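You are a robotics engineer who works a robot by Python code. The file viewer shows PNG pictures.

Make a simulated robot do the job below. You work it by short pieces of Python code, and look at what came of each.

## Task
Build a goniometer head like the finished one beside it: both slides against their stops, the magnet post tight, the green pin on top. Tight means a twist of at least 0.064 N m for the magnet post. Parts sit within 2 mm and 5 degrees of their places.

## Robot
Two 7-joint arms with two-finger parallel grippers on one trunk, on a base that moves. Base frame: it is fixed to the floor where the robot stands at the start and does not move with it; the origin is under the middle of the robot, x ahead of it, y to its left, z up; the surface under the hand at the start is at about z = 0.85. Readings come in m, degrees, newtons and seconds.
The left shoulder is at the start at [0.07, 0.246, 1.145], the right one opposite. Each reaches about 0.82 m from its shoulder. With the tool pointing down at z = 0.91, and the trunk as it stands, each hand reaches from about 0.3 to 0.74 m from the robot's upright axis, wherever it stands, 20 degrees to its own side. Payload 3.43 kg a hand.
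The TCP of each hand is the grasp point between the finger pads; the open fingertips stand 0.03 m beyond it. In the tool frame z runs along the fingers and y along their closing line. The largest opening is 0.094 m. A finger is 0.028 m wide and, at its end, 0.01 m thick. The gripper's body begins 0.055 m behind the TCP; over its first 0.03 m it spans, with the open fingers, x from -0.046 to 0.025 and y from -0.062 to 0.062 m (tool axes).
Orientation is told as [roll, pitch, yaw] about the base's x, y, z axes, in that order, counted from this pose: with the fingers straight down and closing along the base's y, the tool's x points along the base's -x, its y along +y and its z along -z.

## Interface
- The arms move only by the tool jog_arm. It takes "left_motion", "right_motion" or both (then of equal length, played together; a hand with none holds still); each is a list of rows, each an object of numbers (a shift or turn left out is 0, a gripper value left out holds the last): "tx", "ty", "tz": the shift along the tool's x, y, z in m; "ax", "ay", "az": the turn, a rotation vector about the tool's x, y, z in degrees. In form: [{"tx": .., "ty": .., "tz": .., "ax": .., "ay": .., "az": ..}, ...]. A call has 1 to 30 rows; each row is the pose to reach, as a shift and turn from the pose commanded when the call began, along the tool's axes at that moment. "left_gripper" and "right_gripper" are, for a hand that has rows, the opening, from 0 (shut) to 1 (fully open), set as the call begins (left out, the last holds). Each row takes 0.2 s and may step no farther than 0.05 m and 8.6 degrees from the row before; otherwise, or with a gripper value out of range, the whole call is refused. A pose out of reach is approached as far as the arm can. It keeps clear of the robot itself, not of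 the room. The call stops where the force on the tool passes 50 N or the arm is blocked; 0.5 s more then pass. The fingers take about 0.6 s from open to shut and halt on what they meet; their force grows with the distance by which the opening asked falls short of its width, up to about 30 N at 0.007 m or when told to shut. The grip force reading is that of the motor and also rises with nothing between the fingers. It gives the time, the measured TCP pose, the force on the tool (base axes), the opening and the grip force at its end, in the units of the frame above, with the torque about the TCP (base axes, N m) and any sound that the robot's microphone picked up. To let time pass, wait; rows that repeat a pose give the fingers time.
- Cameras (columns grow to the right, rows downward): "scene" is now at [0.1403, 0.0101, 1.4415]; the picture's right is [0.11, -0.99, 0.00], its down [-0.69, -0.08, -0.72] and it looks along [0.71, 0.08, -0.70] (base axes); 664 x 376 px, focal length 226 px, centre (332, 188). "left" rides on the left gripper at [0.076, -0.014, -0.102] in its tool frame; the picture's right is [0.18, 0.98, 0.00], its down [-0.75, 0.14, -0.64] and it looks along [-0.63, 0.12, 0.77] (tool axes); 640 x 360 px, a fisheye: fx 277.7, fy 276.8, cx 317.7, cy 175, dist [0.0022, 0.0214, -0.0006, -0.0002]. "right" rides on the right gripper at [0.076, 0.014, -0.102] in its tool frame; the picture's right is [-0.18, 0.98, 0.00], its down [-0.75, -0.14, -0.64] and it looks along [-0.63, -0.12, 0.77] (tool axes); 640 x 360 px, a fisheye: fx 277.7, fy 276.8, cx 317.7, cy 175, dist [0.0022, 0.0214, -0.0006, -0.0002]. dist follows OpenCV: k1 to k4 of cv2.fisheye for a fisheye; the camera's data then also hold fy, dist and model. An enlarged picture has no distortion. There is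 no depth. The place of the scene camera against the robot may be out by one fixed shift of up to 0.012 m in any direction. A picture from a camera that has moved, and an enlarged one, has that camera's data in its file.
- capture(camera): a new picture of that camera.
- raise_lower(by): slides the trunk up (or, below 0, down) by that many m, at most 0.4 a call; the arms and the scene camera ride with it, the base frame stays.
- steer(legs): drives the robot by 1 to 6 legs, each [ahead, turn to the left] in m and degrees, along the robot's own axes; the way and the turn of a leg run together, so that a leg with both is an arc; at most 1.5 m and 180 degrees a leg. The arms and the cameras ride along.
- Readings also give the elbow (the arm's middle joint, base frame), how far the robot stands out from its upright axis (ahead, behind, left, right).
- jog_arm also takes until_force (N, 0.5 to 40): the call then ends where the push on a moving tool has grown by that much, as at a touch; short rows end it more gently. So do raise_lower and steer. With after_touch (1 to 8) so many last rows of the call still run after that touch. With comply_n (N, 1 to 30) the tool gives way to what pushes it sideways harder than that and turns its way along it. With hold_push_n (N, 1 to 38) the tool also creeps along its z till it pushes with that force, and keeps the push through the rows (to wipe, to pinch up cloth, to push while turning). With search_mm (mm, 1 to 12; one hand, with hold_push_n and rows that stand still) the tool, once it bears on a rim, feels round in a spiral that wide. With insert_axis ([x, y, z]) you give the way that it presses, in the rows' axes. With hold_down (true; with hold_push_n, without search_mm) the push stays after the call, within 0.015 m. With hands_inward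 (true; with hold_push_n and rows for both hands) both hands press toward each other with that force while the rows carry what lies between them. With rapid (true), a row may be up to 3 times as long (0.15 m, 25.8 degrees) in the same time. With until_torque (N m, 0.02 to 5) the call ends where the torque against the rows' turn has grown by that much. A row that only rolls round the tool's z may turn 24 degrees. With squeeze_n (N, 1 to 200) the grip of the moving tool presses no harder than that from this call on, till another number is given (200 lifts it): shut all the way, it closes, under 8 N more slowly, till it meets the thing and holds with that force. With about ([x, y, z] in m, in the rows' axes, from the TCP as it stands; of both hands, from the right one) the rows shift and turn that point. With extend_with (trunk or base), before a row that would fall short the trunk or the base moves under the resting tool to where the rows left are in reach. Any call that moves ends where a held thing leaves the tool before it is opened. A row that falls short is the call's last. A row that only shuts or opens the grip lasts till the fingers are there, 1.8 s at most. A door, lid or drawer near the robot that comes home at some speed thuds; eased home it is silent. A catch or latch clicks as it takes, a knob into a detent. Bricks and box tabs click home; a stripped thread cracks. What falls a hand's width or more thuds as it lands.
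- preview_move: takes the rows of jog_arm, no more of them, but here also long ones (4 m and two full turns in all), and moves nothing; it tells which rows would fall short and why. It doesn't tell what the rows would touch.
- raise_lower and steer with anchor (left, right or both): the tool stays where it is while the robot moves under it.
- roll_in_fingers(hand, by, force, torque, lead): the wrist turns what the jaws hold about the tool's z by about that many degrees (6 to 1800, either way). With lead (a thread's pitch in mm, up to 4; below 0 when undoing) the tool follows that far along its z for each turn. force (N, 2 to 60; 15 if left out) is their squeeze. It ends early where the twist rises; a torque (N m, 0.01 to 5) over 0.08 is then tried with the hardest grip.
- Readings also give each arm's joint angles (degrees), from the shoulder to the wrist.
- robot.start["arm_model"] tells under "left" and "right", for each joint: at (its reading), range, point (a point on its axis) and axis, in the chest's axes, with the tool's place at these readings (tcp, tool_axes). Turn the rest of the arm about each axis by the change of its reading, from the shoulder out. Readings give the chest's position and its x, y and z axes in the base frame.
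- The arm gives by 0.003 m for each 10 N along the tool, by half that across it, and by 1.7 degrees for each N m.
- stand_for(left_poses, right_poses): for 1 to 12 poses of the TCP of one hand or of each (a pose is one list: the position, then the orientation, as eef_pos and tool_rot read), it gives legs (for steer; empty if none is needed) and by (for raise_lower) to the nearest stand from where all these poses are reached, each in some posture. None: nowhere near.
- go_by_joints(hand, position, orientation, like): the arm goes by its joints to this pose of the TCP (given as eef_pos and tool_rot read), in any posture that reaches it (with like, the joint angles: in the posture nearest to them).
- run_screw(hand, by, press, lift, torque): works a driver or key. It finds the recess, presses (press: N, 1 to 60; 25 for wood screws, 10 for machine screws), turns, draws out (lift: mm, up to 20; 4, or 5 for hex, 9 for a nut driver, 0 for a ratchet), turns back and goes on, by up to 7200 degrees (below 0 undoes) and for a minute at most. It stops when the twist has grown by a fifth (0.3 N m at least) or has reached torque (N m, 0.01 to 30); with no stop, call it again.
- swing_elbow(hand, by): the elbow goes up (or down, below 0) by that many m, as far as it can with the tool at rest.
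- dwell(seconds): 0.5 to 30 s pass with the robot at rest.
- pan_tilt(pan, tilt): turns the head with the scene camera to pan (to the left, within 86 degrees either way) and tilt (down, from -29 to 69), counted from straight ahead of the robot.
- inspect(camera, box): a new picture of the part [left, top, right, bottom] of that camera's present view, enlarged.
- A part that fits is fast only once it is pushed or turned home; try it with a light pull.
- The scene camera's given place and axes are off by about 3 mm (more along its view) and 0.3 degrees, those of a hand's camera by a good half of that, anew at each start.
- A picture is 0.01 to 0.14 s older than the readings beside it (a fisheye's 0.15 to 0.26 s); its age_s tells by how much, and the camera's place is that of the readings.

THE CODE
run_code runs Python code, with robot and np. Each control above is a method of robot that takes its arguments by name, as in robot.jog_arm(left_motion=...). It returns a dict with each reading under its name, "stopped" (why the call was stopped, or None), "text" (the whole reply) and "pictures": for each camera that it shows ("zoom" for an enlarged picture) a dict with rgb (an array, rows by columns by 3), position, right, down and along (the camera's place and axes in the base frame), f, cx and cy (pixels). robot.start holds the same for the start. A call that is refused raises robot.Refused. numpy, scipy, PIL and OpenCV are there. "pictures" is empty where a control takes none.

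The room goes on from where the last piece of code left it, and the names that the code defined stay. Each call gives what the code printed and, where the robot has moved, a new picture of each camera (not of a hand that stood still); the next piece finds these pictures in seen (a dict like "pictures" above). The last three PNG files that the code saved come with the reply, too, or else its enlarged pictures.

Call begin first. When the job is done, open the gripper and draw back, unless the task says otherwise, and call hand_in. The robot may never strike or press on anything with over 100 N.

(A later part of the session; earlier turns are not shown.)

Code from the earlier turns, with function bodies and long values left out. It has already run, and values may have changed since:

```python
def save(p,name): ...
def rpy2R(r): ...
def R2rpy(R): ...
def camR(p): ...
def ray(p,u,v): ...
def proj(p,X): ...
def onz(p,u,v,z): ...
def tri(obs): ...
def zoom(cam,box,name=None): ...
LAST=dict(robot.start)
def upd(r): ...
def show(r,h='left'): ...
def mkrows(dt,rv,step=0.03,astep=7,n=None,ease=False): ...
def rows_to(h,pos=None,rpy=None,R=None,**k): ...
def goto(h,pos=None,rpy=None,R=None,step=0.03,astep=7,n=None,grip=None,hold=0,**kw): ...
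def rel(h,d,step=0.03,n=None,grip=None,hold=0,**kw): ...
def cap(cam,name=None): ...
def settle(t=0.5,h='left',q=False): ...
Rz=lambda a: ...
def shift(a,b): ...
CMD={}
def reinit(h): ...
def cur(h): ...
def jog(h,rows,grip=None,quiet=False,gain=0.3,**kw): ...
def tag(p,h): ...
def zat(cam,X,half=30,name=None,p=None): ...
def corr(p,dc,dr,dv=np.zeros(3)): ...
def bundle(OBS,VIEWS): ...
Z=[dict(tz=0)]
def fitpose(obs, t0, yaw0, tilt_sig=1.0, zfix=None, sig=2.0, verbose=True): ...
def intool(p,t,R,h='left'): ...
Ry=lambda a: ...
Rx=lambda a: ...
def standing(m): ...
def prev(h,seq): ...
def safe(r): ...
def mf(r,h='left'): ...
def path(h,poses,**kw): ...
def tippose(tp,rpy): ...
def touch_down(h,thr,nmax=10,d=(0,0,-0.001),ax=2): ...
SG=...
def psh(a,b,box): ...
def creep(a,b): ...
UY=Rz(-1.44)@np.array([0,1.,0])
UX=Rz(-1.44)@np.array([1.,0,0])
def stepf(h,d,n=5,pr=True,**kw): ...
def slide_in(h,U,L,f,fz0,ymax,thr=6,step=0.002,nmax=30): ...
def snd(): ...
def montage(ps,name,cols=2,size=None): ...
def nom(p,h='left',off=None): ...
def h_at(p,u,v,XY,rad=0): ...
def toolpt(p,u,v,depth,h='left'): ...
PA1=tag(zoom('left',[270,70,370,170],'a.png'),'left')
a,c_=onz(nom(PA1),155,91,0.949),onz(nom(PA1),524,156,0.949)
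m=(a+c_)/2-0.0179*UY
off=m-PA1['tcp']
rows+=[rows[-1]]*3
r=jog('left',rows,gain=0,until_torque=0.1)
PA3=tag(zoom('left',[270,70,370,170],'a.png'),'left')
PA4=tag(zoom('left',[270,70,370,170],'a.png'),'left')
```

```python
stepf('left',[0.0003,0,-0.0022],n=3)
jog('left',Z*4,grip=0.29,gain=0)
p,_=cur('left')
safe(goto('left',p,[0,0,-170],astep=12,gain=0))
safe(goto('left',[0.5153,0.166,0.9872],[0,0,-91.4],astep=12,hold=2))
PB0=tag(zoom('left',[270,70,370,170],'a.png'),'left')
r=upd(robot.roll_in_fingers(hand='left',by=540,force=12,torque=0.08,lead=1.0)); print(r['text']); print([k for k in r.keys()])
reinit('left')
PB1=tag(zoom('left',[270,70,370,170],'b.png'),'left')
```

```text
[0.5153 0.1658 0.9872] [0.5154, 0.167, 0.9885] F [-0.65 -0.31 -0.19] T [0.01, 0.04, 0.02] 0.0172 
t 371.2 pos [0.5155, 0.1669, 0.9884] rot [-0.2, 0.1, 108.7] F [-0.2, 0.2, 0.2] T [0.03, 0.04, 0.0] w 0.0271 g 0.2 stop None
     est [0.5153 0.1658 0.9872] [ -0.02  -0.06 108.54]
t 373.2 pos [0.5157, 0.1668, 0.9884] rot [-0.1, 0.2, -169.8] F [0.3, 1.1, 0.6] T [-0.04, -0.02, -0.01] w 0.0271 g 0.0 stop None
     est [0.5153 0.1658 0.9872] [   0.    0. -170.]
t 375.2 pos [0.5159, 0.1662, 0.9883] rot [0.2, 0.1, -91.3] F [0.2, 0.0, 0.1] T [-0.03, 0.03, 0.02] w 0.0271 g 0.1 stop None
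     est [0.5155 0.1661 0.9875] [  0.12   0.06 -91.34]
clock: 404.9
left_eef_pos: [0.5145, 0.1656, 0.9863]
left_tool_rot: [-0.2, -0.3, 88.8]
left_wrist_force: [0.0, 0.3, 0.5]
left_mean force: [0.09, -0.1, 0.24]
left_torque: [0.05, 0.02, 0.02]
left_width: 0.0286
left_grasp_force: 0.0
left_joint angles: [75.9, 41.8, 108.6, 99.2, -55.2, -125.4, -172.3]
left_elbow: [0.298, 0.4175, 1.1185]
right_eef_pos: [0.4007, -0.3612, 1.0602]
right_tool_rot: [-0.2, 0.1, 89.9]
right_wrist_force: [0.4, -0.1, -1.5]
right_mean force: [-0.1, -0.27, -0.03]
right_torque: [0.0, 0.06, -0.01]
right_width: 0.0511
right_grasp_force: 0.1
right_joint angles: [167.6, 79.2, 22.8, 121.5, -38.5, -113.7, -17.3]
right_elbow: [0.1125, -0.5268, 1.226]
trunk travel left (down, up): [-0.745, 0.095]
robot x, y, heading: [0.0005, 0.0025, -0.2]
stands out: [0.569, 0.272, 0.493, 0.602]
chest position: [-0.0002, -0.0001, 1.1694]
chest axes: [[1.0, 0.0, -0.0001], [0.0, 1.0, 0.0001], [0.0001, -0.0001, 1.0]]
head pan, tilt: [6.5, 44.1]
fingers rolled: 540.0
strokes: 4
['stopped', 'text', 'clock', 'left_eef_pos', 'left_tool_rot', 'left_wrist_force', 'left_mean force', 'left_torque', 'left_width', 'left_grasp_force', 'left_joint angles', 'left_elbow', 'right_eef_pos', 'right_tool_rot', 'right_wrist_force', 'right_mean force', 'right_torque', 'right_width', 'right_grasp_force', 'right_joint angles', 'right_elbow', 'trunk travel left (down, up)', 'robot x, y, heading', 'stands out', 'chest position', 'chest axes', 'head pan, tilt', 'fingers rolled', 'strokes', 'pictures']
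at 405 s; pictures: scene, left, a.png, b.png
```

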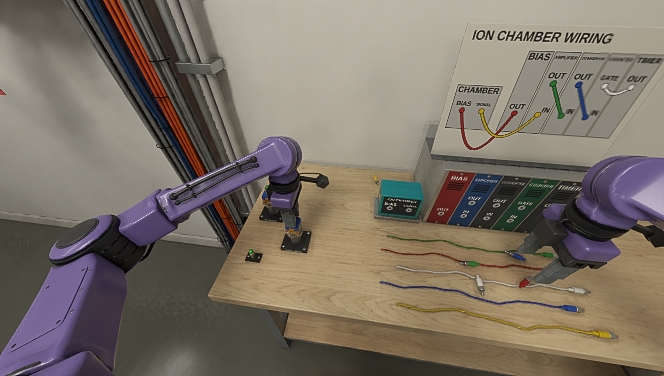

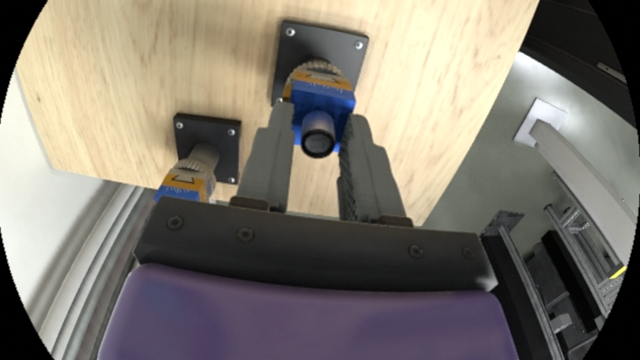

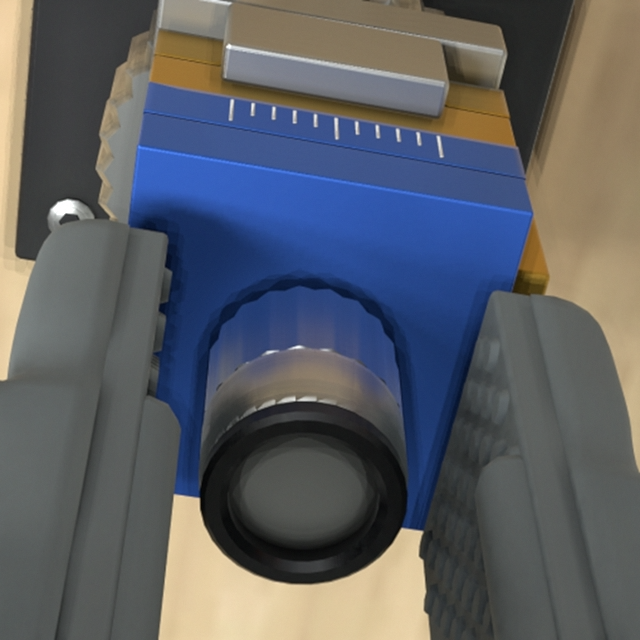

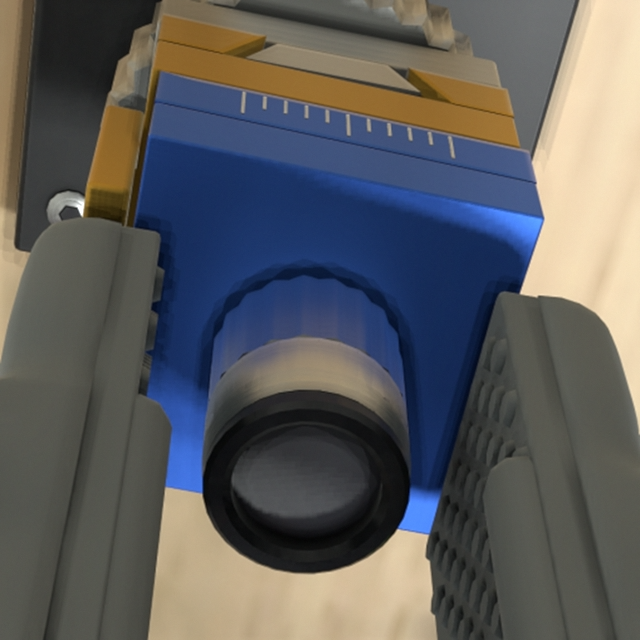

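```python
CMD['left'][0]=np.array([0.5149,0.1658,0.9862])
safe(goto('left',[0.5149,0.1658,0.9862],[0,0,179],astep=12,gain=0))
safe(goto('left',[0.5155,0.1662,0.9862],[0,0,-91.4],astep=12,hold=2))
r=upd(robot.swing_elbow(hand='left',by=0.1)); show(r); print(r['left_elbow'])
PB2=tag(zoom('left',[270,70,370,170],'a.png'),'left')
r=upd(robot.roll_in_fingers(hand='left',by=720,force=12,torque=0.08,lead=1.0)); print(r['text'])
reinit('left')
PB3=tag(zoom('left',[270,70,370,170],'b.png'),'left')
```

```text
t 407.1 pos [0.5142, 0.1655, 0.9853] rot [0.3, 0.0, 178.7] F [-0.1, -0.8, 0.1] T [-0.02, -0.02, 0.03] w 0.0286 g 0.0 stop None
     est [0.5149 0.1658 0.9862] [  0.   0. 179.]
t 409.3 pos [0.5149, 0.1666, 0.9877] rot [-0.1, -0.4, -91.6] F [-0.5, 0.7, -0.3] T [0.01, -0.01, -0.01] w 0.0286 g 0.2 stop None
     est [0.5153 0.1663 0.9867] [ -0.06  -0.24 -91.52]
t 410.8 pos [0.515, 0.1669, 0.9874] rot [-0.2, -0.4, -91.7] F [0.1, -0.3, -0.3] T [0.02, -0.02, 0.01] w 0.0286 g 0.0 stop None
[0.2854, 0.3794, 1.3016]
clock: 443.4
left_eef_pos: [0.5139, 0.1671, 0.984]
left_tool_rot: [-0.1, -0.2, -72.6]
left_wrist_force: [0.0, 0.3, 0.2]
left_mean force: [0.16, 0.04, 0.2]
left_torque: [0.01, -0.03, 0.0]
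left_width: 0.0285
left_grasp_force: 0.1
left_joint angles: [142.0, 10.3, 20.6, 99.0, -11.1, -58.5, -28.2]
left_elbow: [0.2694, 0.2876, 1.3688]
right_eef_pos: [0.4001, -0.3615, 1.0616]
right_tool_rot: [-0.2, 0.1, 89.9]
right_wrist_force: [0.6, 0.4, 0.4]
right_mean force: [-0.12, 0.17, -0.46]
right_torque: [0.0, 0.02, 0.0]
right_width: 0.0511
right_grasp_force: 0.0
right_joint angles: [168.3, 78.5, 23.1, 121.1, -36.9, -114.5, -17.0]
right_elbow: [0.1111, -0.5307, 1.2188]
trunk travel left (down, up): [-0.74, 0.1]
robot x, y, heading: [0.0005, 0.0025, -0.2]
stands out: [0.575, 0.272, 0.352, 0.601]
chest position: [0.0002, -0.0001, 1.16]
chest axes: [[1.0, 0.0, -0.0001], [0.0, 1.0, 0.0001], [0.0001, -0.0001, 1.0]]
head pan, tilt: [6.5, 44.1]
fingers rolled: 382.0
strokes: 5
stopped: the twist at the wrist rose to the torque asked for
at 443 s; pictures: scene, left, a.png, b.png
```

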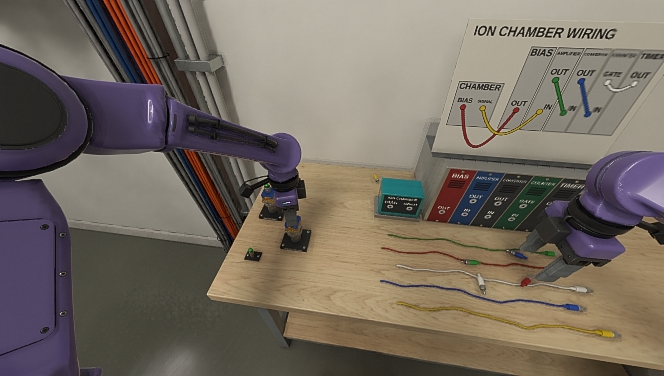

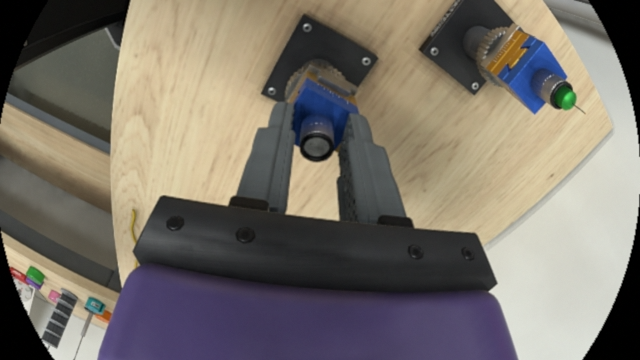

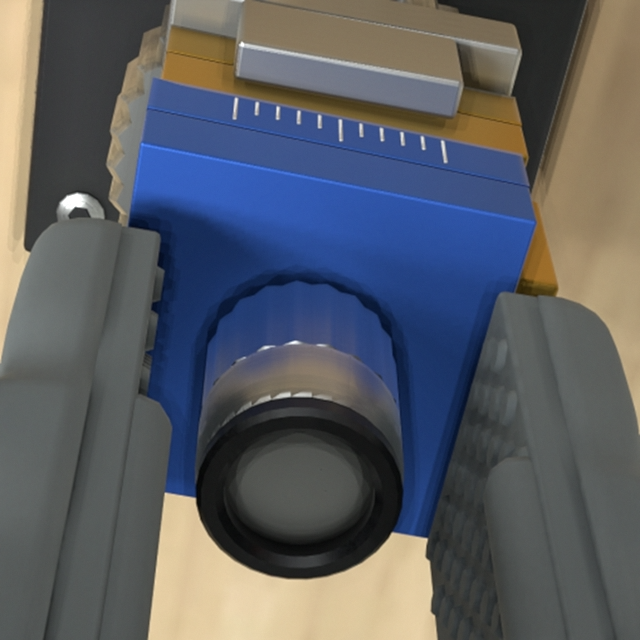

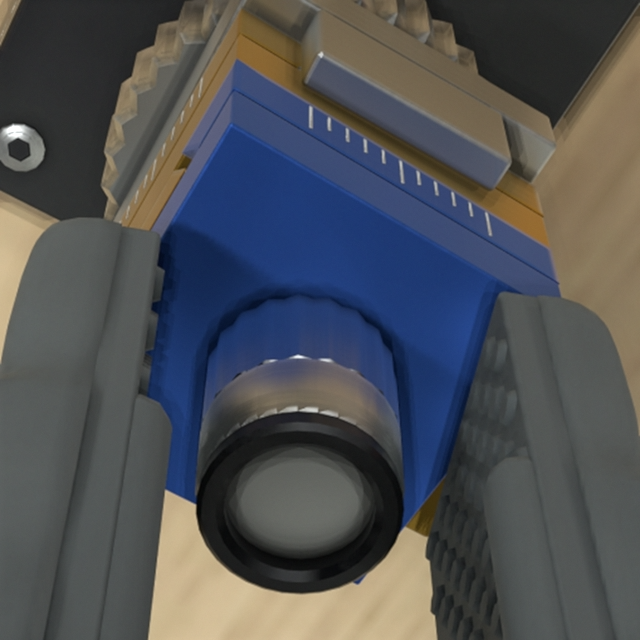

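```python
def avgT(n=12,h='left'):
    T=[];F=[]
    for i in range(n):
        r=upd(robot.dwell(seconds=0.5)); T.append(r[h+'_torque']); F.append(mf(r,h))
    return np.mean(T,0),np.std(T,0)/np.sqrt(n),np.mean(F,0)
CMD['left'][0]=np.array([0.5147,0.1666,0.9845])
T0,s,F=avgT(16); print('open',T0,s,F)
jog('left',Z*2,grip=0.0,squeeze_n=6,gain=0)
jog('left',Z*4,grip=0.0,squeeze_n=20,gain=0)
T,s,F=avgT(10); print('gripped',T,F)
TQ=[tag(zoom('left',[270,70,370,170]),'left')]
for i in range(8):
    r=jog('left',[dict(az=1.0)]*3,gain=0,quiet=True); snd()
    T,s,F=avgT(10); print(i+1,r['left_tool_rot'],'T',T.round(3),'F',F.round(1))
    TQ.append(tag(zoom('left',[270,70,370,170]),'left'))
    if T[2]-T0[2]>0.075: break
save(TQ[0],'a.png'); save(TQ[-1],'b.png')
```

```text
open [ 0.0019 -0.0038 -0.0106] [0.0043 0.005  0.0047] [ 0.0556  0.035  -0.0819]
t 453.3 pos [0.5139, 0.1676, 0.9838] rot [-0.1, -0.2, -72.6] F [-0.2, 0.8, 0.7] T [0.04, 0.04, -0.01] w 0.0175 g 6.0 stop None
     est [0.5147 0.1666 0.9845] [ -0.1  -0.2 -72.6]
t 454.2 pos [0.5139, 0.1676, 0.9838] rot [-0.1, -0.1, -72.6] F [-0.9, 1.0, 0.2] T [0.0, -0.01, -0.01] w 0.0173 g 17.8 stop None
     est [0.5147 0.1666 0.9845] [ -0.1  -0.2 -72.6]
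gripped [-0.001 -0.005  0.021] [-0.2    0.305  0.291]
1 [-0.3, -0.1, -73.6] T [-0.008  0.002  0.018] F [-0.8  0.1  0.2]
2 [-0.2, -0.1, -74.2] T [ 0.    -0.015  0.099] F [-0.7  0.1  0.2]
at 471 s; pictures: scene, left, a.png, b.png
```

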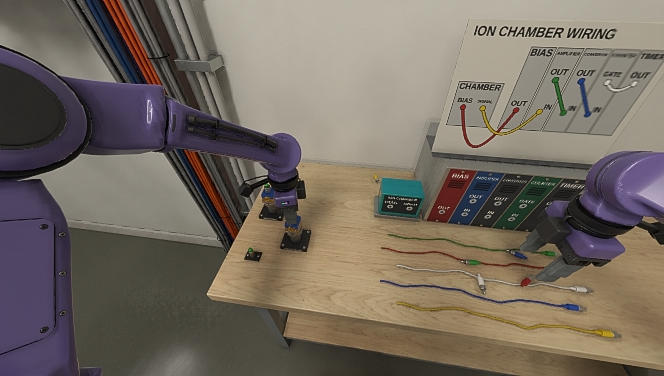

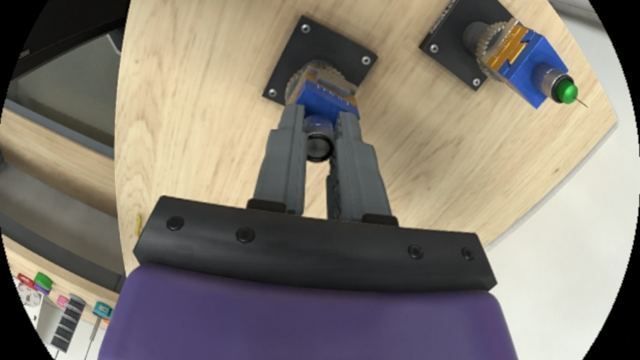

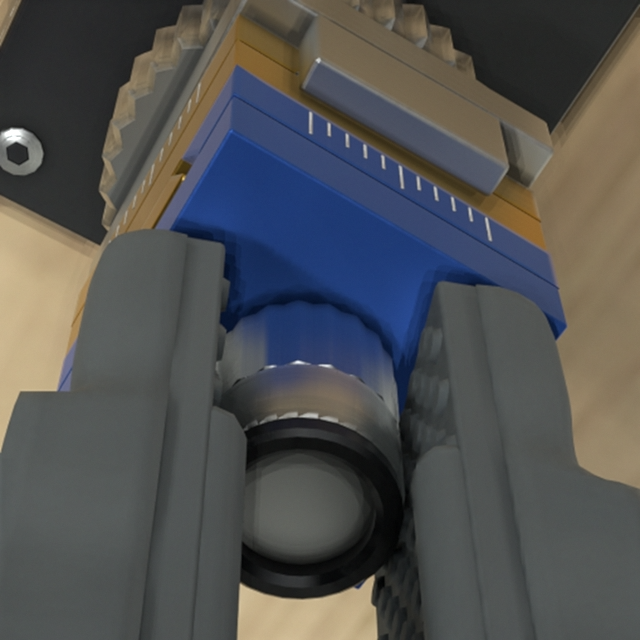

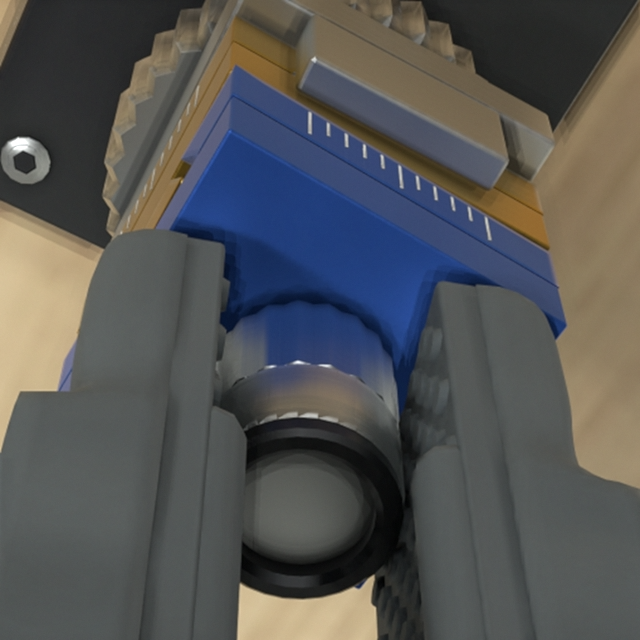

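```python
T,s,F=avgT(16); print('held',T,s)
r=jog('left',[dict(az=-1.2)]*3,gain=0,quiet=True); T,s,F=avgT(6); print('relaxed',T,F)
for i in range(8):
    f=stepf('left',UX*0.0005,n=4)
    if -(f@UX)>3: break
for i in range(6):
    f=stepf('left',UY*0.0004,n=4)
    if -(f@UY)>2.5: break
TQ.append(tag(zoom('left',[270,70,370,170],'a.png'),'left'))
```

```text
held [ 0.0062 -0.0044  0.0831] [0.0046 0.0056 0.0052]
relaxed [-0.0233 -0.0217 -0.0033] [-0.0583 -0.2517  0.3217]
[0.5152 0.1666 0.9845] [0.5138, 0.1672, 0.9838] F [-0.07 -0.07  0.16] T [0.0, 0.01, -0.01] 0.0173 
[0.5157 0.1666 0.9845] [0.5139, 0.1672, 0.9839] F [-1.79 -0.13  0.36] T [-0.02, 0.12, 0.04] 0.0173 
[0.5162 0.1666 0.9845] [0.514, 0.1672, 0.9839] F [-2.71 -0.32 -0.14] T [-0.06, 0.09, 0.01] 0.0173 
[0.5167 0.1665 0.9845] [0.5142, 0.1672, 0.984] F [-4.01 -0.29  0.01] T [0.0, 0.18, 0.03] 0.0173 
[0.5167 0.1669 0.9845] [0.5142, 0.1673, 0.984] F [-4.23  0.06  0.12] T [-0.02, 0.15, 0.03] 0.0173 
[0.5167 0.1673 0.9845] [0.5142, 0.1675, 0.984] F [-4.29 -1.31 -0.01] T [-0.09, 0.14, 0.06] 0.0173 
[0.5167 0.1677 0.9845] [0.5142, 0.1676, 0.984] F [-4.6  -1.9  -0.37] T [-0.1, 0.14, 0.08] 0.0173 
[0.5167 0.1681 0.9845] [0.5142, 0.1676, 0.984] F [-4.3  -1.93 -0.03] T [-0.07, 0.15, 0.08] 0.0173 
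[0.5167 0.1685 0.9845] [0.5151, 0.1669, 0.9853] F [-4.82 -2.15 -0.09] T [-0.09, 0.12, 0.06] 0.0173 
[0.5168 0.1689 0.9845] [0.5152, 0.1672, 0.9854] F [-4.4  -3.25 -0.09] T [-0.14, 0.11, 0.07] 0.0173
at 492 s; pictures: scene, a.png
```

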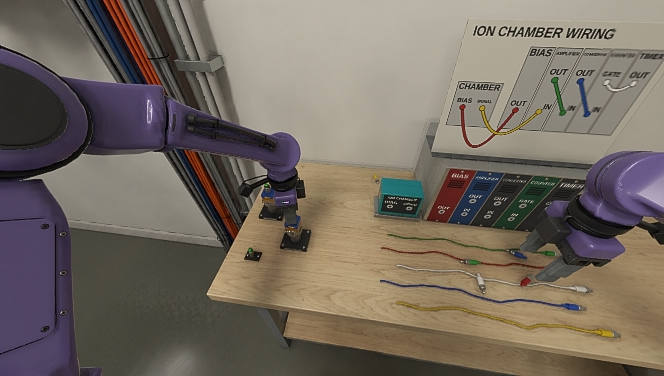

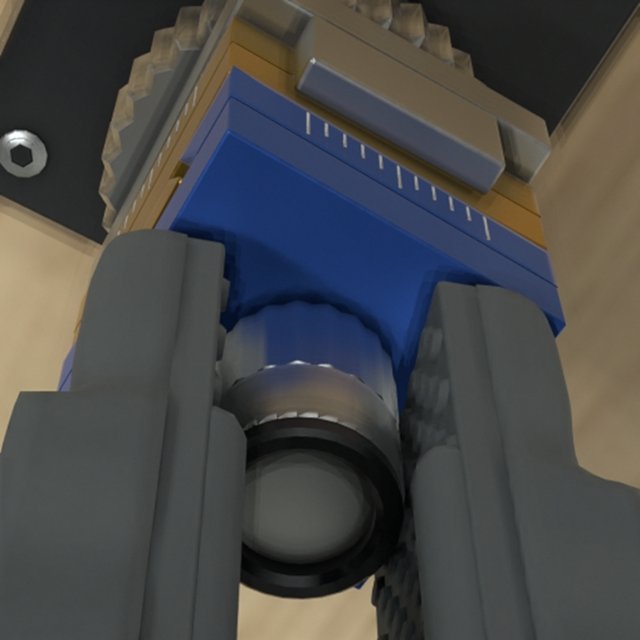

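```python
f=stepf('left',-UX*0.0012-UY*0.0014,n=4)
jog('left',Z*5,grip=0.32,gain=0)
safe(rel('left',[0,0,0.03],step=0.006,hold=2))
PC1=zat('left',[0.515,0.166,0.965],42,'a.png')
safe(goto('left',[0.47,0.23,1.02],[0,0,-30],step=0.015))
safe(goto('left',[0.435,0.279,0.96],[0,0,0],step=0.012,hold=2))
GP1=zat('left',[0.449,0.279,0.888],30,'b.png')
print(LAST['left_elbow'])
safe(goto('left',[0.449,0.293,0.96],[0,0,-90],step=0.012,hold=2))
GP2=zat('left',[0.449,0.279,0.888],30,'c.png')
```

```text
[0.5155 0.1676 0.9845] [0.5149, 0.1671, 0.9853] F [-1.2  -2.26 -0.32] T [-0.09, 0.01, 0.04] 0.0173 
t 494.0 pos [0.5155, 0.1682, 0.9856] rot [-0.3, -0.2, -73.3] F [-0.4, -0.5, -0.4] T [-0.03, -0.01, 0.01] w 0.0303 g 0.0 stop None
     est [0.5155 0.1676 0.9845] [ -0.1  -0.2 -73.4]
t 495.5 pos [0.5156, 0.1678, 1.0162] rot [-0.2, -0.3, -73.3] F [0.0, 0.7, 1.1] T [-0.01, 0.01, 0.0] w 0.0303 g 0.0 stop None
     est [0.5155 0.1676 1.015 ] [ -0.16  -0.26 -73.34]
t 497.6 pos [0.4694, 0.231, 1.0185] rot [0.0, 0.3, -29.9] F [-0.6, 0.4, -1.1] T [0.03, 0.02, 0.03] w 0.0303 g 0.1 stop None
     est [0.4698 0.2303 1.0195] [ -0.     0.18 -29.94]
t 499.7 pos [0.4347, 0.2774, 0.96] rot [0.1, 0.0, -0.1] F [-0.3, 0.7, -0.6] T [0.01, 0.03, -0.03] w 0.0303 g 0.1 stop None
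     est [0.4349 0.2785 0.96  ] [ 0.06 -0.   -0.06]
[0.2195, 0.2759, 1.4081]
t 503.0 pos [0.449, 0.2932, 0.9601] rot [0.3, -0.3, -89.9] F [0.3, 0.1, 0.1] T [0.02, -0.03, 0.03] w 0.0303 g 0.0 stop None
     est [0.449  0.2931 0.96  ] [  0.18  -0.18 -89.94]
at 503 s; pictures: scene, left, a.png, b.png, c.png
```

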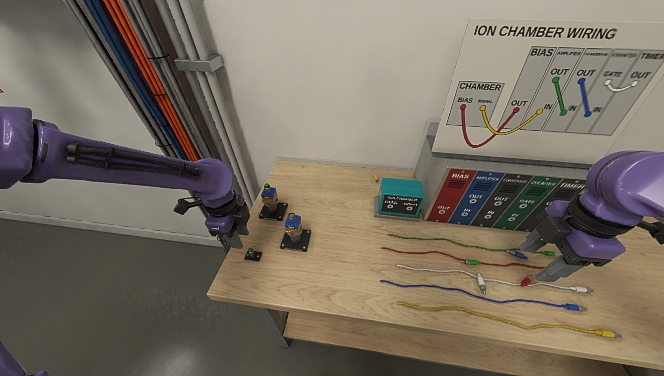

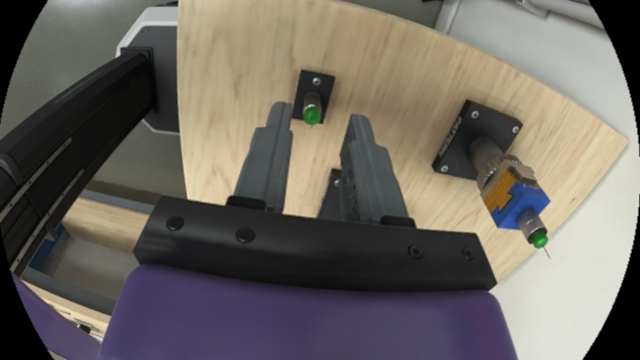

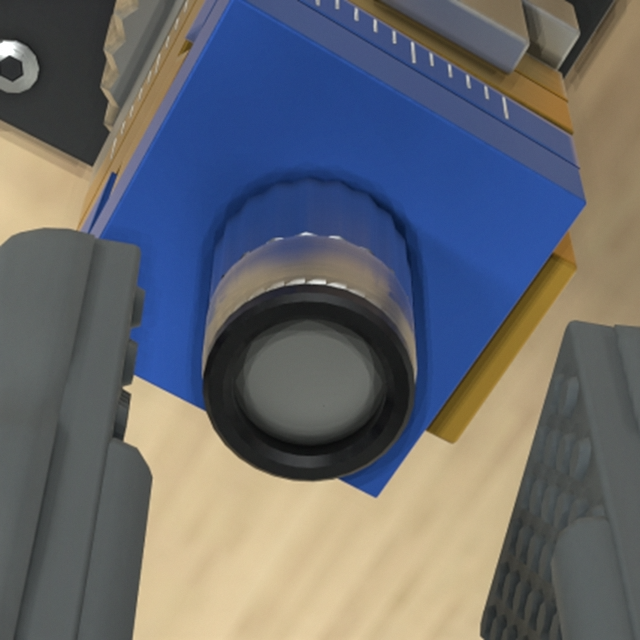

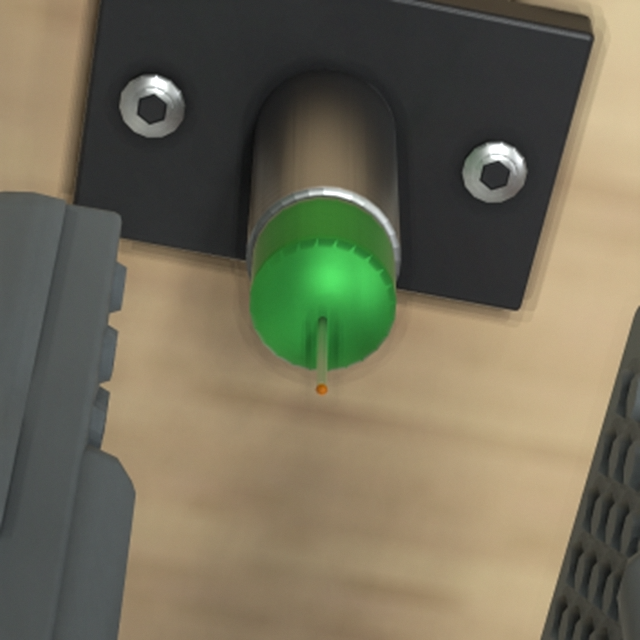

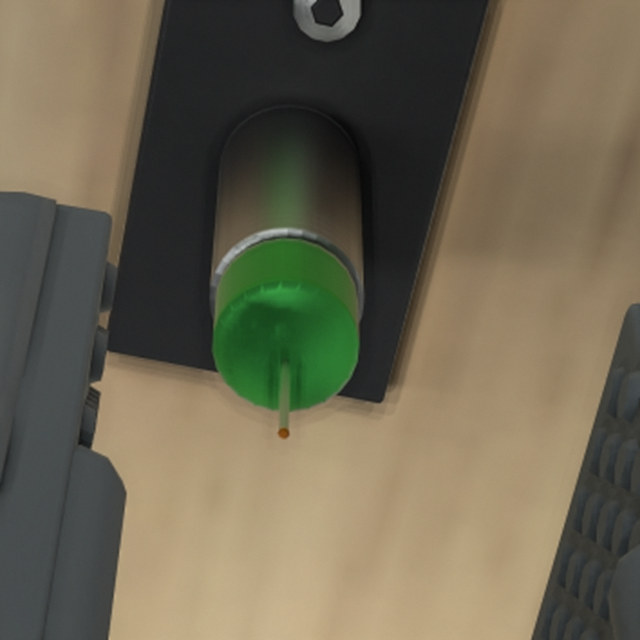

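```python
for n,a,c_ in[('crystal',(322,389),(283,433)),('needle base',(323,319),(285,361)),('rim centre',(323,305),(286,346))]:
    X,e=tri([(nom(GP1),*a),(nom(GP2),*c_)]); print(n,X,e)
PIN=X
print('dia',np.linalg.norm(onz(nom(GP1),250,305,X[2])-onz(nom(GP1),397,305,X[2])))
for p,uvs in[(GP1,[(324,243),(324,197),(325,187),(327,70)]),(GP2,[(287,284),(288,238),(289,229),(291,104)])]:
    print([round(h_at(nom(p),*uv,X,rad),4) for uv,rad in zip(uvs,[0.006,0.006,0.0065,0.0065])])
print('side',[round(h_at(SG,*uv,X,rad),4) for uv,rad in[((296,138),0.02),((266,178),0.0065),((267,297),0.006),((267,335),0.006),((265,349),0),((265,403),0)]])
# post recess
o=nom(PC1); Xr=onz(o,309,386,0.971); print('post top',Xr, np.linalg.norm(onz(o,203,386,0.971)-onz(o,416,386,0.971)),np.linalg.norm(onz(o,233,384,0.9705)-onz(o,386,384,0.9705)))
zp=zat('left',[0.617,0.27,0.97],28,'a.png')
```

```text
crystal [0.4473 0.2782 0.9002] [0.85, 0.85]
needle base [0.4473 0.2782 0.8889] [0.84, 0.84]
rim centre [0.4474 0.2782 0.8864] [0.84, 0.84]
dia 0.011856368185250845
[np.float64(0.8862), np.float64(0.8778), np.float64(0.877), np.float64(0.8525)]
[np.float64(0.8887), np.float64(0.8806), np.float64(0.88), np.float64(0.855)]
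side [np.float64(0.8498), np.float64(0.8557), np.float64(0.8804), np.float64(0.8882), np.float64(0.8909), np.float64(0.9021)]
post top [0.5151 0.1651 0.971 ] 0.01765365648750396 0.012715007127759114
at 503 s; pictures: a.png
```

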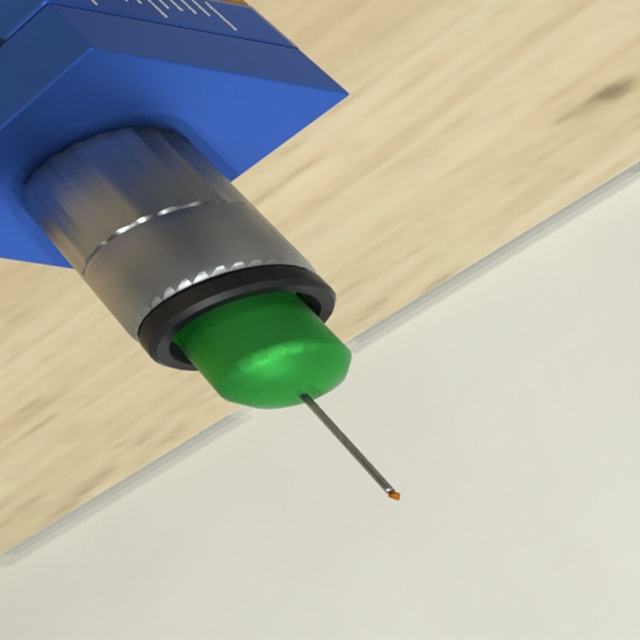

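```python
safe(goto('left',[0.44,0.228,0.95],[0,0,-90],step=0.012,grip=0.24))
safe(goto('left',[0.435,0.228,0.895],[0,0,-90],step=0.01))
safe(goto('left',[0.435,0.228,0.884],[0,0,-90],step=0.003,until_force=4,hold=2))
r=touch_down('left',2.0,nmax=12,d=(0,0,-0.0007))
FT=tag(zoom('left',[270,70,370,170],'a.png'),'left')
safe(rel('left',[0,0,0.01],step=0.005,hold=2))
```

```text
t 504.7 pos [0.4385, 0.2284, 0.9484] rot [0.2, 0.0, -90.0] F [-0.9, 0.6, 0.5] T [-0.05, 0.03, 0.02] w 0.0229 g 0.0 stop None
     est [0.4395 0.2281 0.9495] [  0.12   0.   -90.  ]
t 506.5 pos [0.435, 0.2279, 0.8954] rot [0.1, 0.0, -90.0] F [-0.7, 0.1, 0.0] T [0.01, 0.0, -0.01] w 0.0229 g 0.0 stop None
     est [0.435  0.228  0.8951] [  0.06   0.   -90.  ]
t 507.8 pos [0.4349, 0.2286, 0.8846] rot [0.1, 0.1, -90.1] F [-0.9, 0.1, 0.4] T [0.0, 0.03, -0.01] w 0.0229 g 0.2 stop None
     est [0.435  0.2282 0.8842] [  0.06   0.06 -90.06]
0 [0.435  0.2282 0.8835] [0.4346, 0.2286, 0.8845] [ 0.28  0.22 -0.25] [0.0, 0.01, -0.02] 
1 [0.435  0.2282 0.8828] [0.4359, 0.2298, 0.883] [ 0.09 -0.32  0.22] [0.02, 0.01, -0.04] 
2 [0.435  0.2282 0.8821] [0.435, 0.2283, 0.882] [ 0.01  0.   -0.17] [0.02, 0.0, 0.0] 
3 [0.435  0.2282 0.8814] [0.435, 0.2291, 0.8812] [ 0.16  0.2  -0.08] [-0.01, -0.02, -0.02] 
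4 [0.435  0.2282 0.8807] [0.435, 0.229, 0.8814] [ 0.12 -0.36  0.01] [-0.02, 0.01, -0.02] 
5 [0.435  0.2282 0.88  ] [0.4358, 0.2282, 0.8801] [-0.01  0.28  0.22] [0.01, -0.02, -0.01] 
6 [0.435  0.2282 0.8793] [0.4358, 0.2282, 0.8801] [-0.29  0.13 -0.18] [-0.03, -0.02, -0.03] 
7 [0.435  0.2282 0.8786] [0.4358, 0.2282, 0.88] [0.23 0.69 2.84] [-0.03, 0.02, 0.01] 
t 515.9 pos [0.4351, 0.2284, 0.8875] rot [0.0, 0.1, -90.0] F [0.2, 0.0, -0.5] T [0.0, -0.03, 0.01] w 0.0229 g 0.0 stop None
     est [0.435  0.2282 0.8883] [  0.02   0.08 -90.02]
at 516 s; pictures: scene, left, a.png
```

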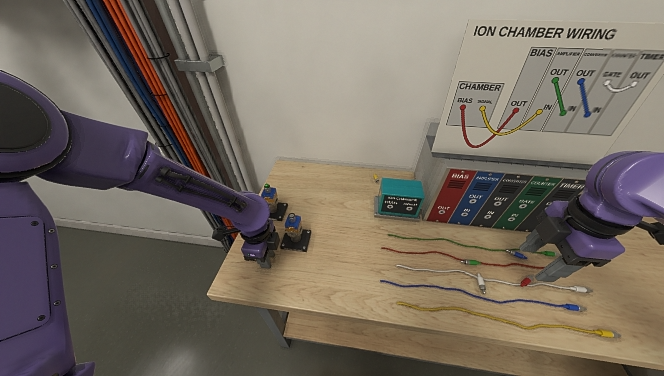

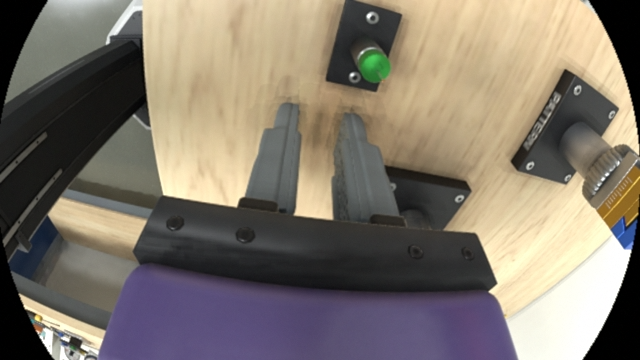

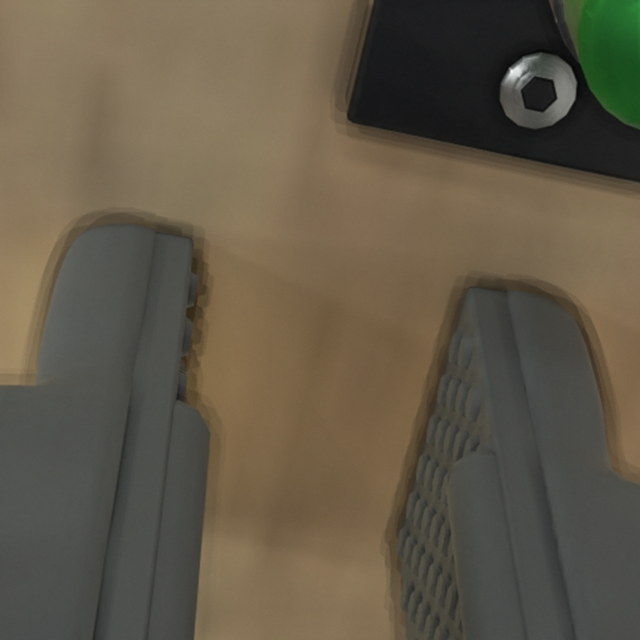

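```python
safe(rel('left',[-0.012,0.0,0.0],step=0.006))
safe(rel('left',[0,0,0.062],step=0.01))
print(onz(nom(GP2),286,346,0.8867),onz(nom(GP1),323,305,0.8867))
safe(goto('left',[0.4473,0.2782,0.95],[0,0,-90],step=0.01))
safe(goto('left',[0.4473,0.2782,0.937],[0,0,-90],step=0.004,hold=2))
GP3=tag(zoom('left',[288,85,348,145],'a.png'),'left')
```

```text
t 517.1 pos [0.423, 0.2283, 0.8892] rot [-0.3, -0.1, -90.0] F [0.1, -0.3, 0.0] T [0.02, 0.0, 0.04] w 0.0229 g 0.1 stop None
     est [0.423  0.2283 0.8885] [ -0.17  -0.03 -90.01]
t 518.9 pos [0.4236, 0.2288, 0.9506] rot [-0.3, -0.1, -90.1] F [-0.6, 0.4, 0.2] T [0.01, 0.02, 0.04] w 0.0229 g 0.0 stop None
     est [0.4232 0.2284 0.9506] [ -0.25  -0.07 -90.06]
[0.448  0.2777 0.8867] [0.4464 0.2786 0.8867]
t 520.7 pos [0.4461, 0.2789, 0.9497] rot [0.1, -0.1, -90.0] F [-0.5, -1.2, 0.1] T [0.0, -0.02, -0.01] w 0.0229 g 0.0 stop None
     est [0.4469 0.2784 0.9499] [  0.06  -0.06 -90.  ]
t 522.1 pos [0.4471, 0.2777, 0.9368] rot [0.1, 0.0, -90.0] F [-0.3, 0.5, -0.4] T [0.04, 0.04, 0.0] w 0.0229 g 0.1 stop None
     est [0.4472 0.2781 0.9369] [  0.06   0.   -90.  ]
at 522 s; pictures: scene, left, a.png
```

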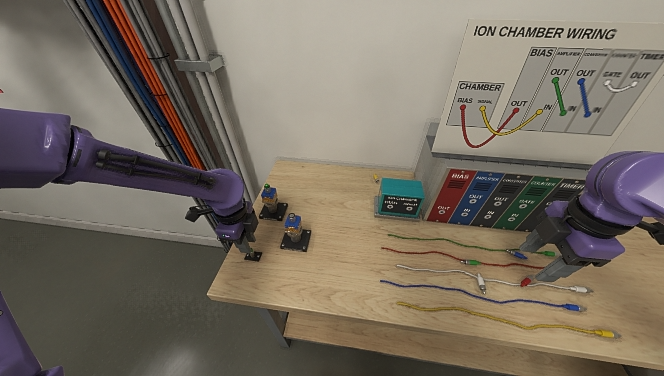

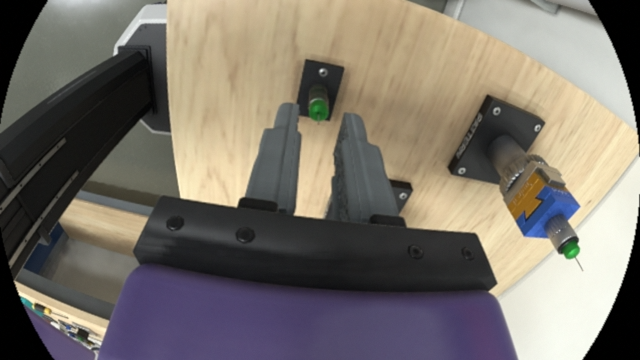

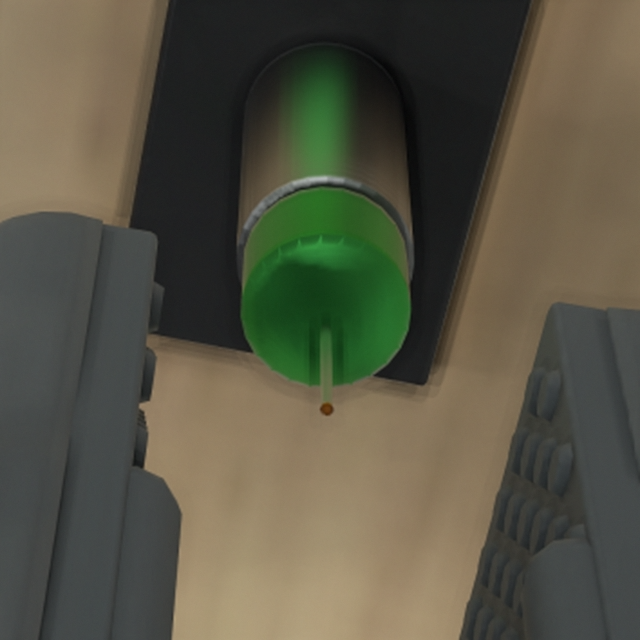

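```python
X=onz(nom(GP3),326,312,0.8870); print(X, (X-GP3['tcp'])*1000)
safe(goto('left',[X[0],X[1],0.92],[0,0,-90],step=0.004,hold=1))
safe(goto('left',[X[0],X[1],0.9125],[0,0,-90],step=0.002,hold=2,until_force=4))
GP4=tag(zoom('left',[288,90,348,150],'a.png'),'left')
zs=zat('scene',[X[0],X[1],0.89],14,'b.png')
```

```text
[0.4479 0.2787 0.887 ] [  0.6835   0.6577 -49.94  ]
t 523.5 pos [0.4476, 0.2781, 0.9219] rot [0.1, 0.0, -90.0] F [-0.3, -0.5, -0.3] T [0.04, -0.01, 0.01] w 0.0229 g 0.1 stop None
     est [0.4478 0.2785 0.9206] [  0.06   0.   -90.  ]
t 525.1 pos [0.4497, 0.2806, 0.913] rot [0.1, 0.0, -90.0] F [0.8, 0.2, 0.5] T [-0.02, -0.05, 0.0] w 0.0229 g 0.1 stop None
     est [0.4485 0.2793 0.9126] [  0.06   0.   -90.  ]
at 525 s; pictures: scene, left, a.png, b.png
```

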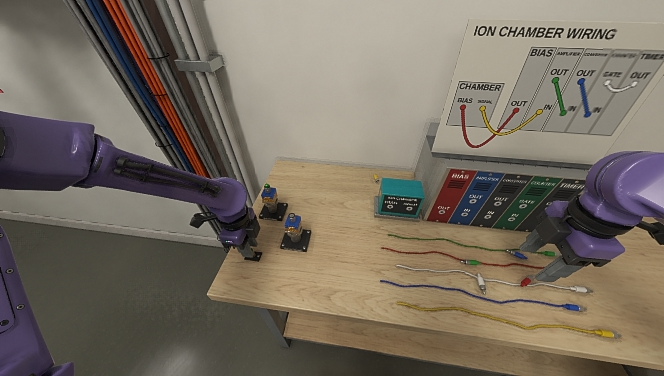

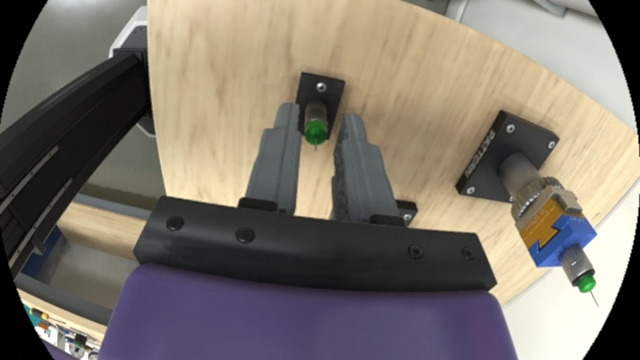

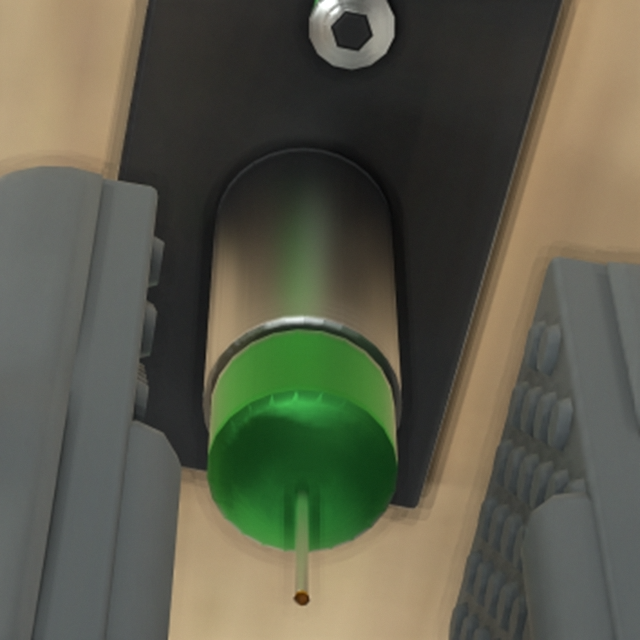

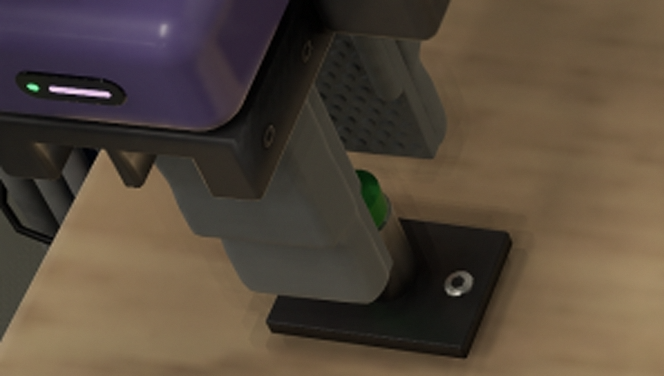

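```python
tp_=toolpt(GP4,302,470,0.0256); print(tp_*1000)
d=GP4['tR']@np.array([tp_[0],tp_[1]-0.0002,0]); print(d*1000)
if np.linalg.norm(d)>0.0003: stepf('left',d*0.9,n=4)
GP5=tag(zoom('left',[288,90,348,150]),'left')
jog('left',Z*2,grip=0.0,squeeze_n=5,gain=0)
jog('left',Z*4,grip=0.0,squeeze_n=14,gain=0)
GP6=tag(zoom('left',[288,90,348,150],'a.png'),'left')
ZPIN=cur('left')[0][2]
for i in range(5): f=stepf('left',[0,0,0.0008],n=4)
GP7=tag(zoom('left',[288,90,348,150],'b.png'),'left')
```

```text
[-0.8656 -0.4725 25.6   ]
[-0.6725 -0.8656 -0.0012]
[0.4479 0.2785 0.9126] [0.4472, 0.2779, 0.9118] F [ 0.16 -0.12  0.  ] T [0.0, -0.02, -0.02] 0.0229 
t 527.4 pos [0.4474, 0.2778, 0.9116] rot [0.0, 0.1, -90.0] F [0.2, 0.0, 0.1] T [-0.03, -0.01, -0.02] w 0.0111 g 11.6 stop None
     est [0.4479 0.2785 0.9126] [  0.06   0.   -90.  ]
t 528.3 pos [0.4476, 0.2777, 0.9116] rot [0.0, 0.1, -90.0] F [0.1, -0.4, 0.0] T [0.02, -0.01, 0.01] w 0.011 g 14.7 stop None
     est [0.4479 0.2785 0.9126] [  0.06   0.   -90.  ]
[0.4479 0.2785 0.9134] [0.4469, 0.2781, 0.9121] F [-0.23 -0.09  0.05] T [-0.03, 0.0, 0.01] 0.011 
[0.4479 0.2785 0.9142] [0.4473, 0.2776, 0.9141] F [ 0.23  0.24 -0.06] T [-0.03, -0.01, -0.04] 0.011 
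[0.4479 0.2785 0.915 ] [0.4472, 0.2786, 0.9148] F [0.08 0.01 0.12] T [-0.01, 0.03, 0.05] 0.011 
[0.4479 0.2785 0.9158] [0.4473, 0.2779, 0.9159] F [ 0.41 -0.4  -0.13] T [0.01, 0.01, 0.0] 0.011 
[0.4479 0.2785 0.9166] [0.4474, 0.2785, 0.9164] F [-0.35 -0.19  0.11] T [0.01, -0.03, 0.01] 0.011
at 533 s; pictures: scene, left, a.png, b.png
```

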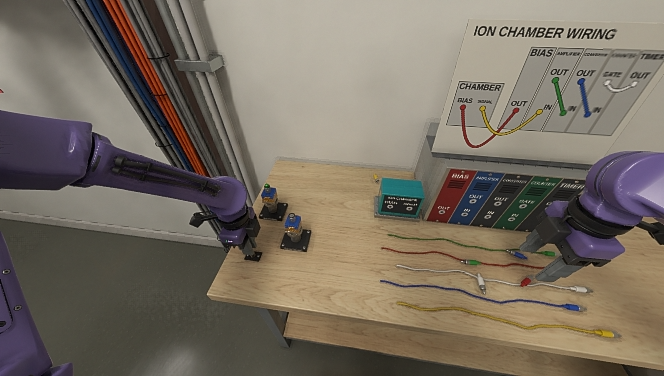

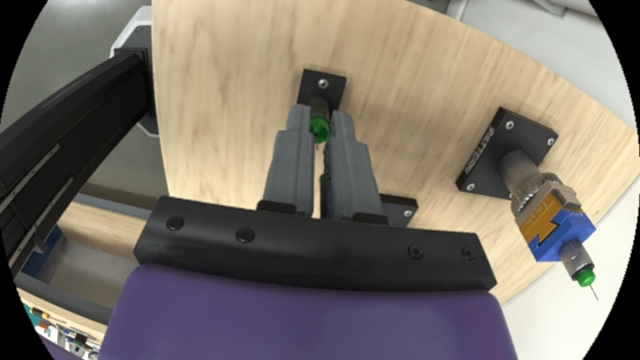

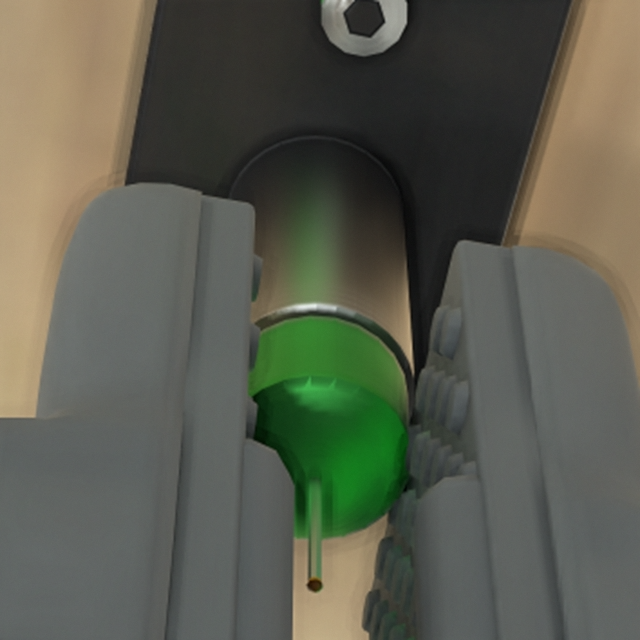

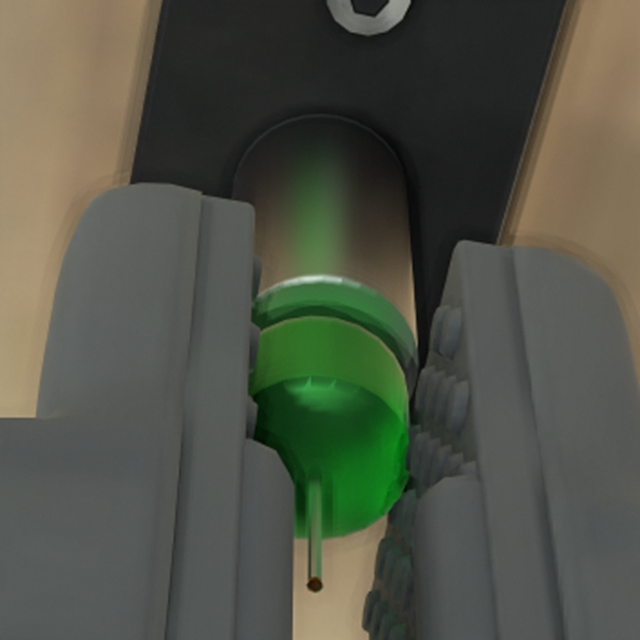

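```python
safe(jog('left',[dict(tz=-0.005),dict(tz=0),dict(tz=-0.005),dict(tz=0),dict(tz=0)],gain=0))
settle(2.0)
GP8=tag(zoom('left',[288,90,348,150]),'left'); s_=psh(GP7,GP8,(285,520,345,620)); print('creep',s_)
assert np.abs(s_).max()<2
safe(rel('left',[0,0,0.03],step=0.005))
safe(goto('left',[0.47,0.24,1.013],[0,0,-91.4],step=0.006))
safe(goto('left',[0.5151,0.166,1.013],[0,0,-91.4],step=0.006))
safe(goto('left',[0.5151,0.166,1.011],[0,0,-91.4],step=0.003,hold=2))
GP9=tag(zoom('left',[288,90,348,150],'a.png'),'left'); print('creep',psh(GP7,GP9,(285,520,345,620)))
GP10=tag(zoom('left',[270,55,370,155],'b.png'),'left')
```

```text
t 534.3 pos [0.4469, 0.2784, 0.9163] rot [0.0, 0.1, -90.0] F [0.1, 0.5, 0.5] T [-0.01, 0.0, 0.02] w 0.011 g 14.8 stop None
     est [0.4479 0.2785 0.9166] [  0.06   0.   -90.  ]
t 536.3 pos [0.4472, 0.2786, 0.9161] rot [0.0, 0.1, -90.0] F [-0.3, 0.2, 0.4] T [-0.02, 0.03, -0.03] w 0.011 g 14.4 stop None
creep [-0.06  0.09]
t 538.0 pos [0.4473, 0.2777, 0.9472] rot [0.0, 0.1, -90.0] F [0.2, -0.2, -0.8] T [0.03, 0.02, -0.02] w 0.011 g 14.7 stop None
     est [0.4477 0.2783 0.9468] [  0.02   0.06 -90.  ]
t 541.2 pos [0.4713, 0.2381, 1.0134] rot [-0.3, 0.1, -91.5] F [0.1, -0.5, 0.1] T [0.01, 0.01, 0.04] w 0.011 g 15.0 stop None
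     est [0.4704 0.2394 1.0131] [ -0.18   0.06 -91.46]
t 544.6 pos [0.5159, 0.1663, 1.0131] rot [0.2, 0.3, -91.3] F [-0.1, 0.4, 0.0] T [-0.03, 0.0, 0.0] w 0.011 g 14.6 stop None
     est [0.5153 0.1661 1.013 ] [  0.12   0.18 -91.34]
t 545.2 pos [0.5151, 0.1671, 1.0109] rot [0.2, 0.2, -91.3] F [-0.3, -0.1, 0.1] T [0.0, 0.0, -0.01] w 0.011 g 14.3 stop None
     est [0.5151 0.1663 1.011 ] [  0.12   0.12 -91.34]
creep [0.14 0.33]
at 545 s; pictures: scene, left, a.png, b.png
```

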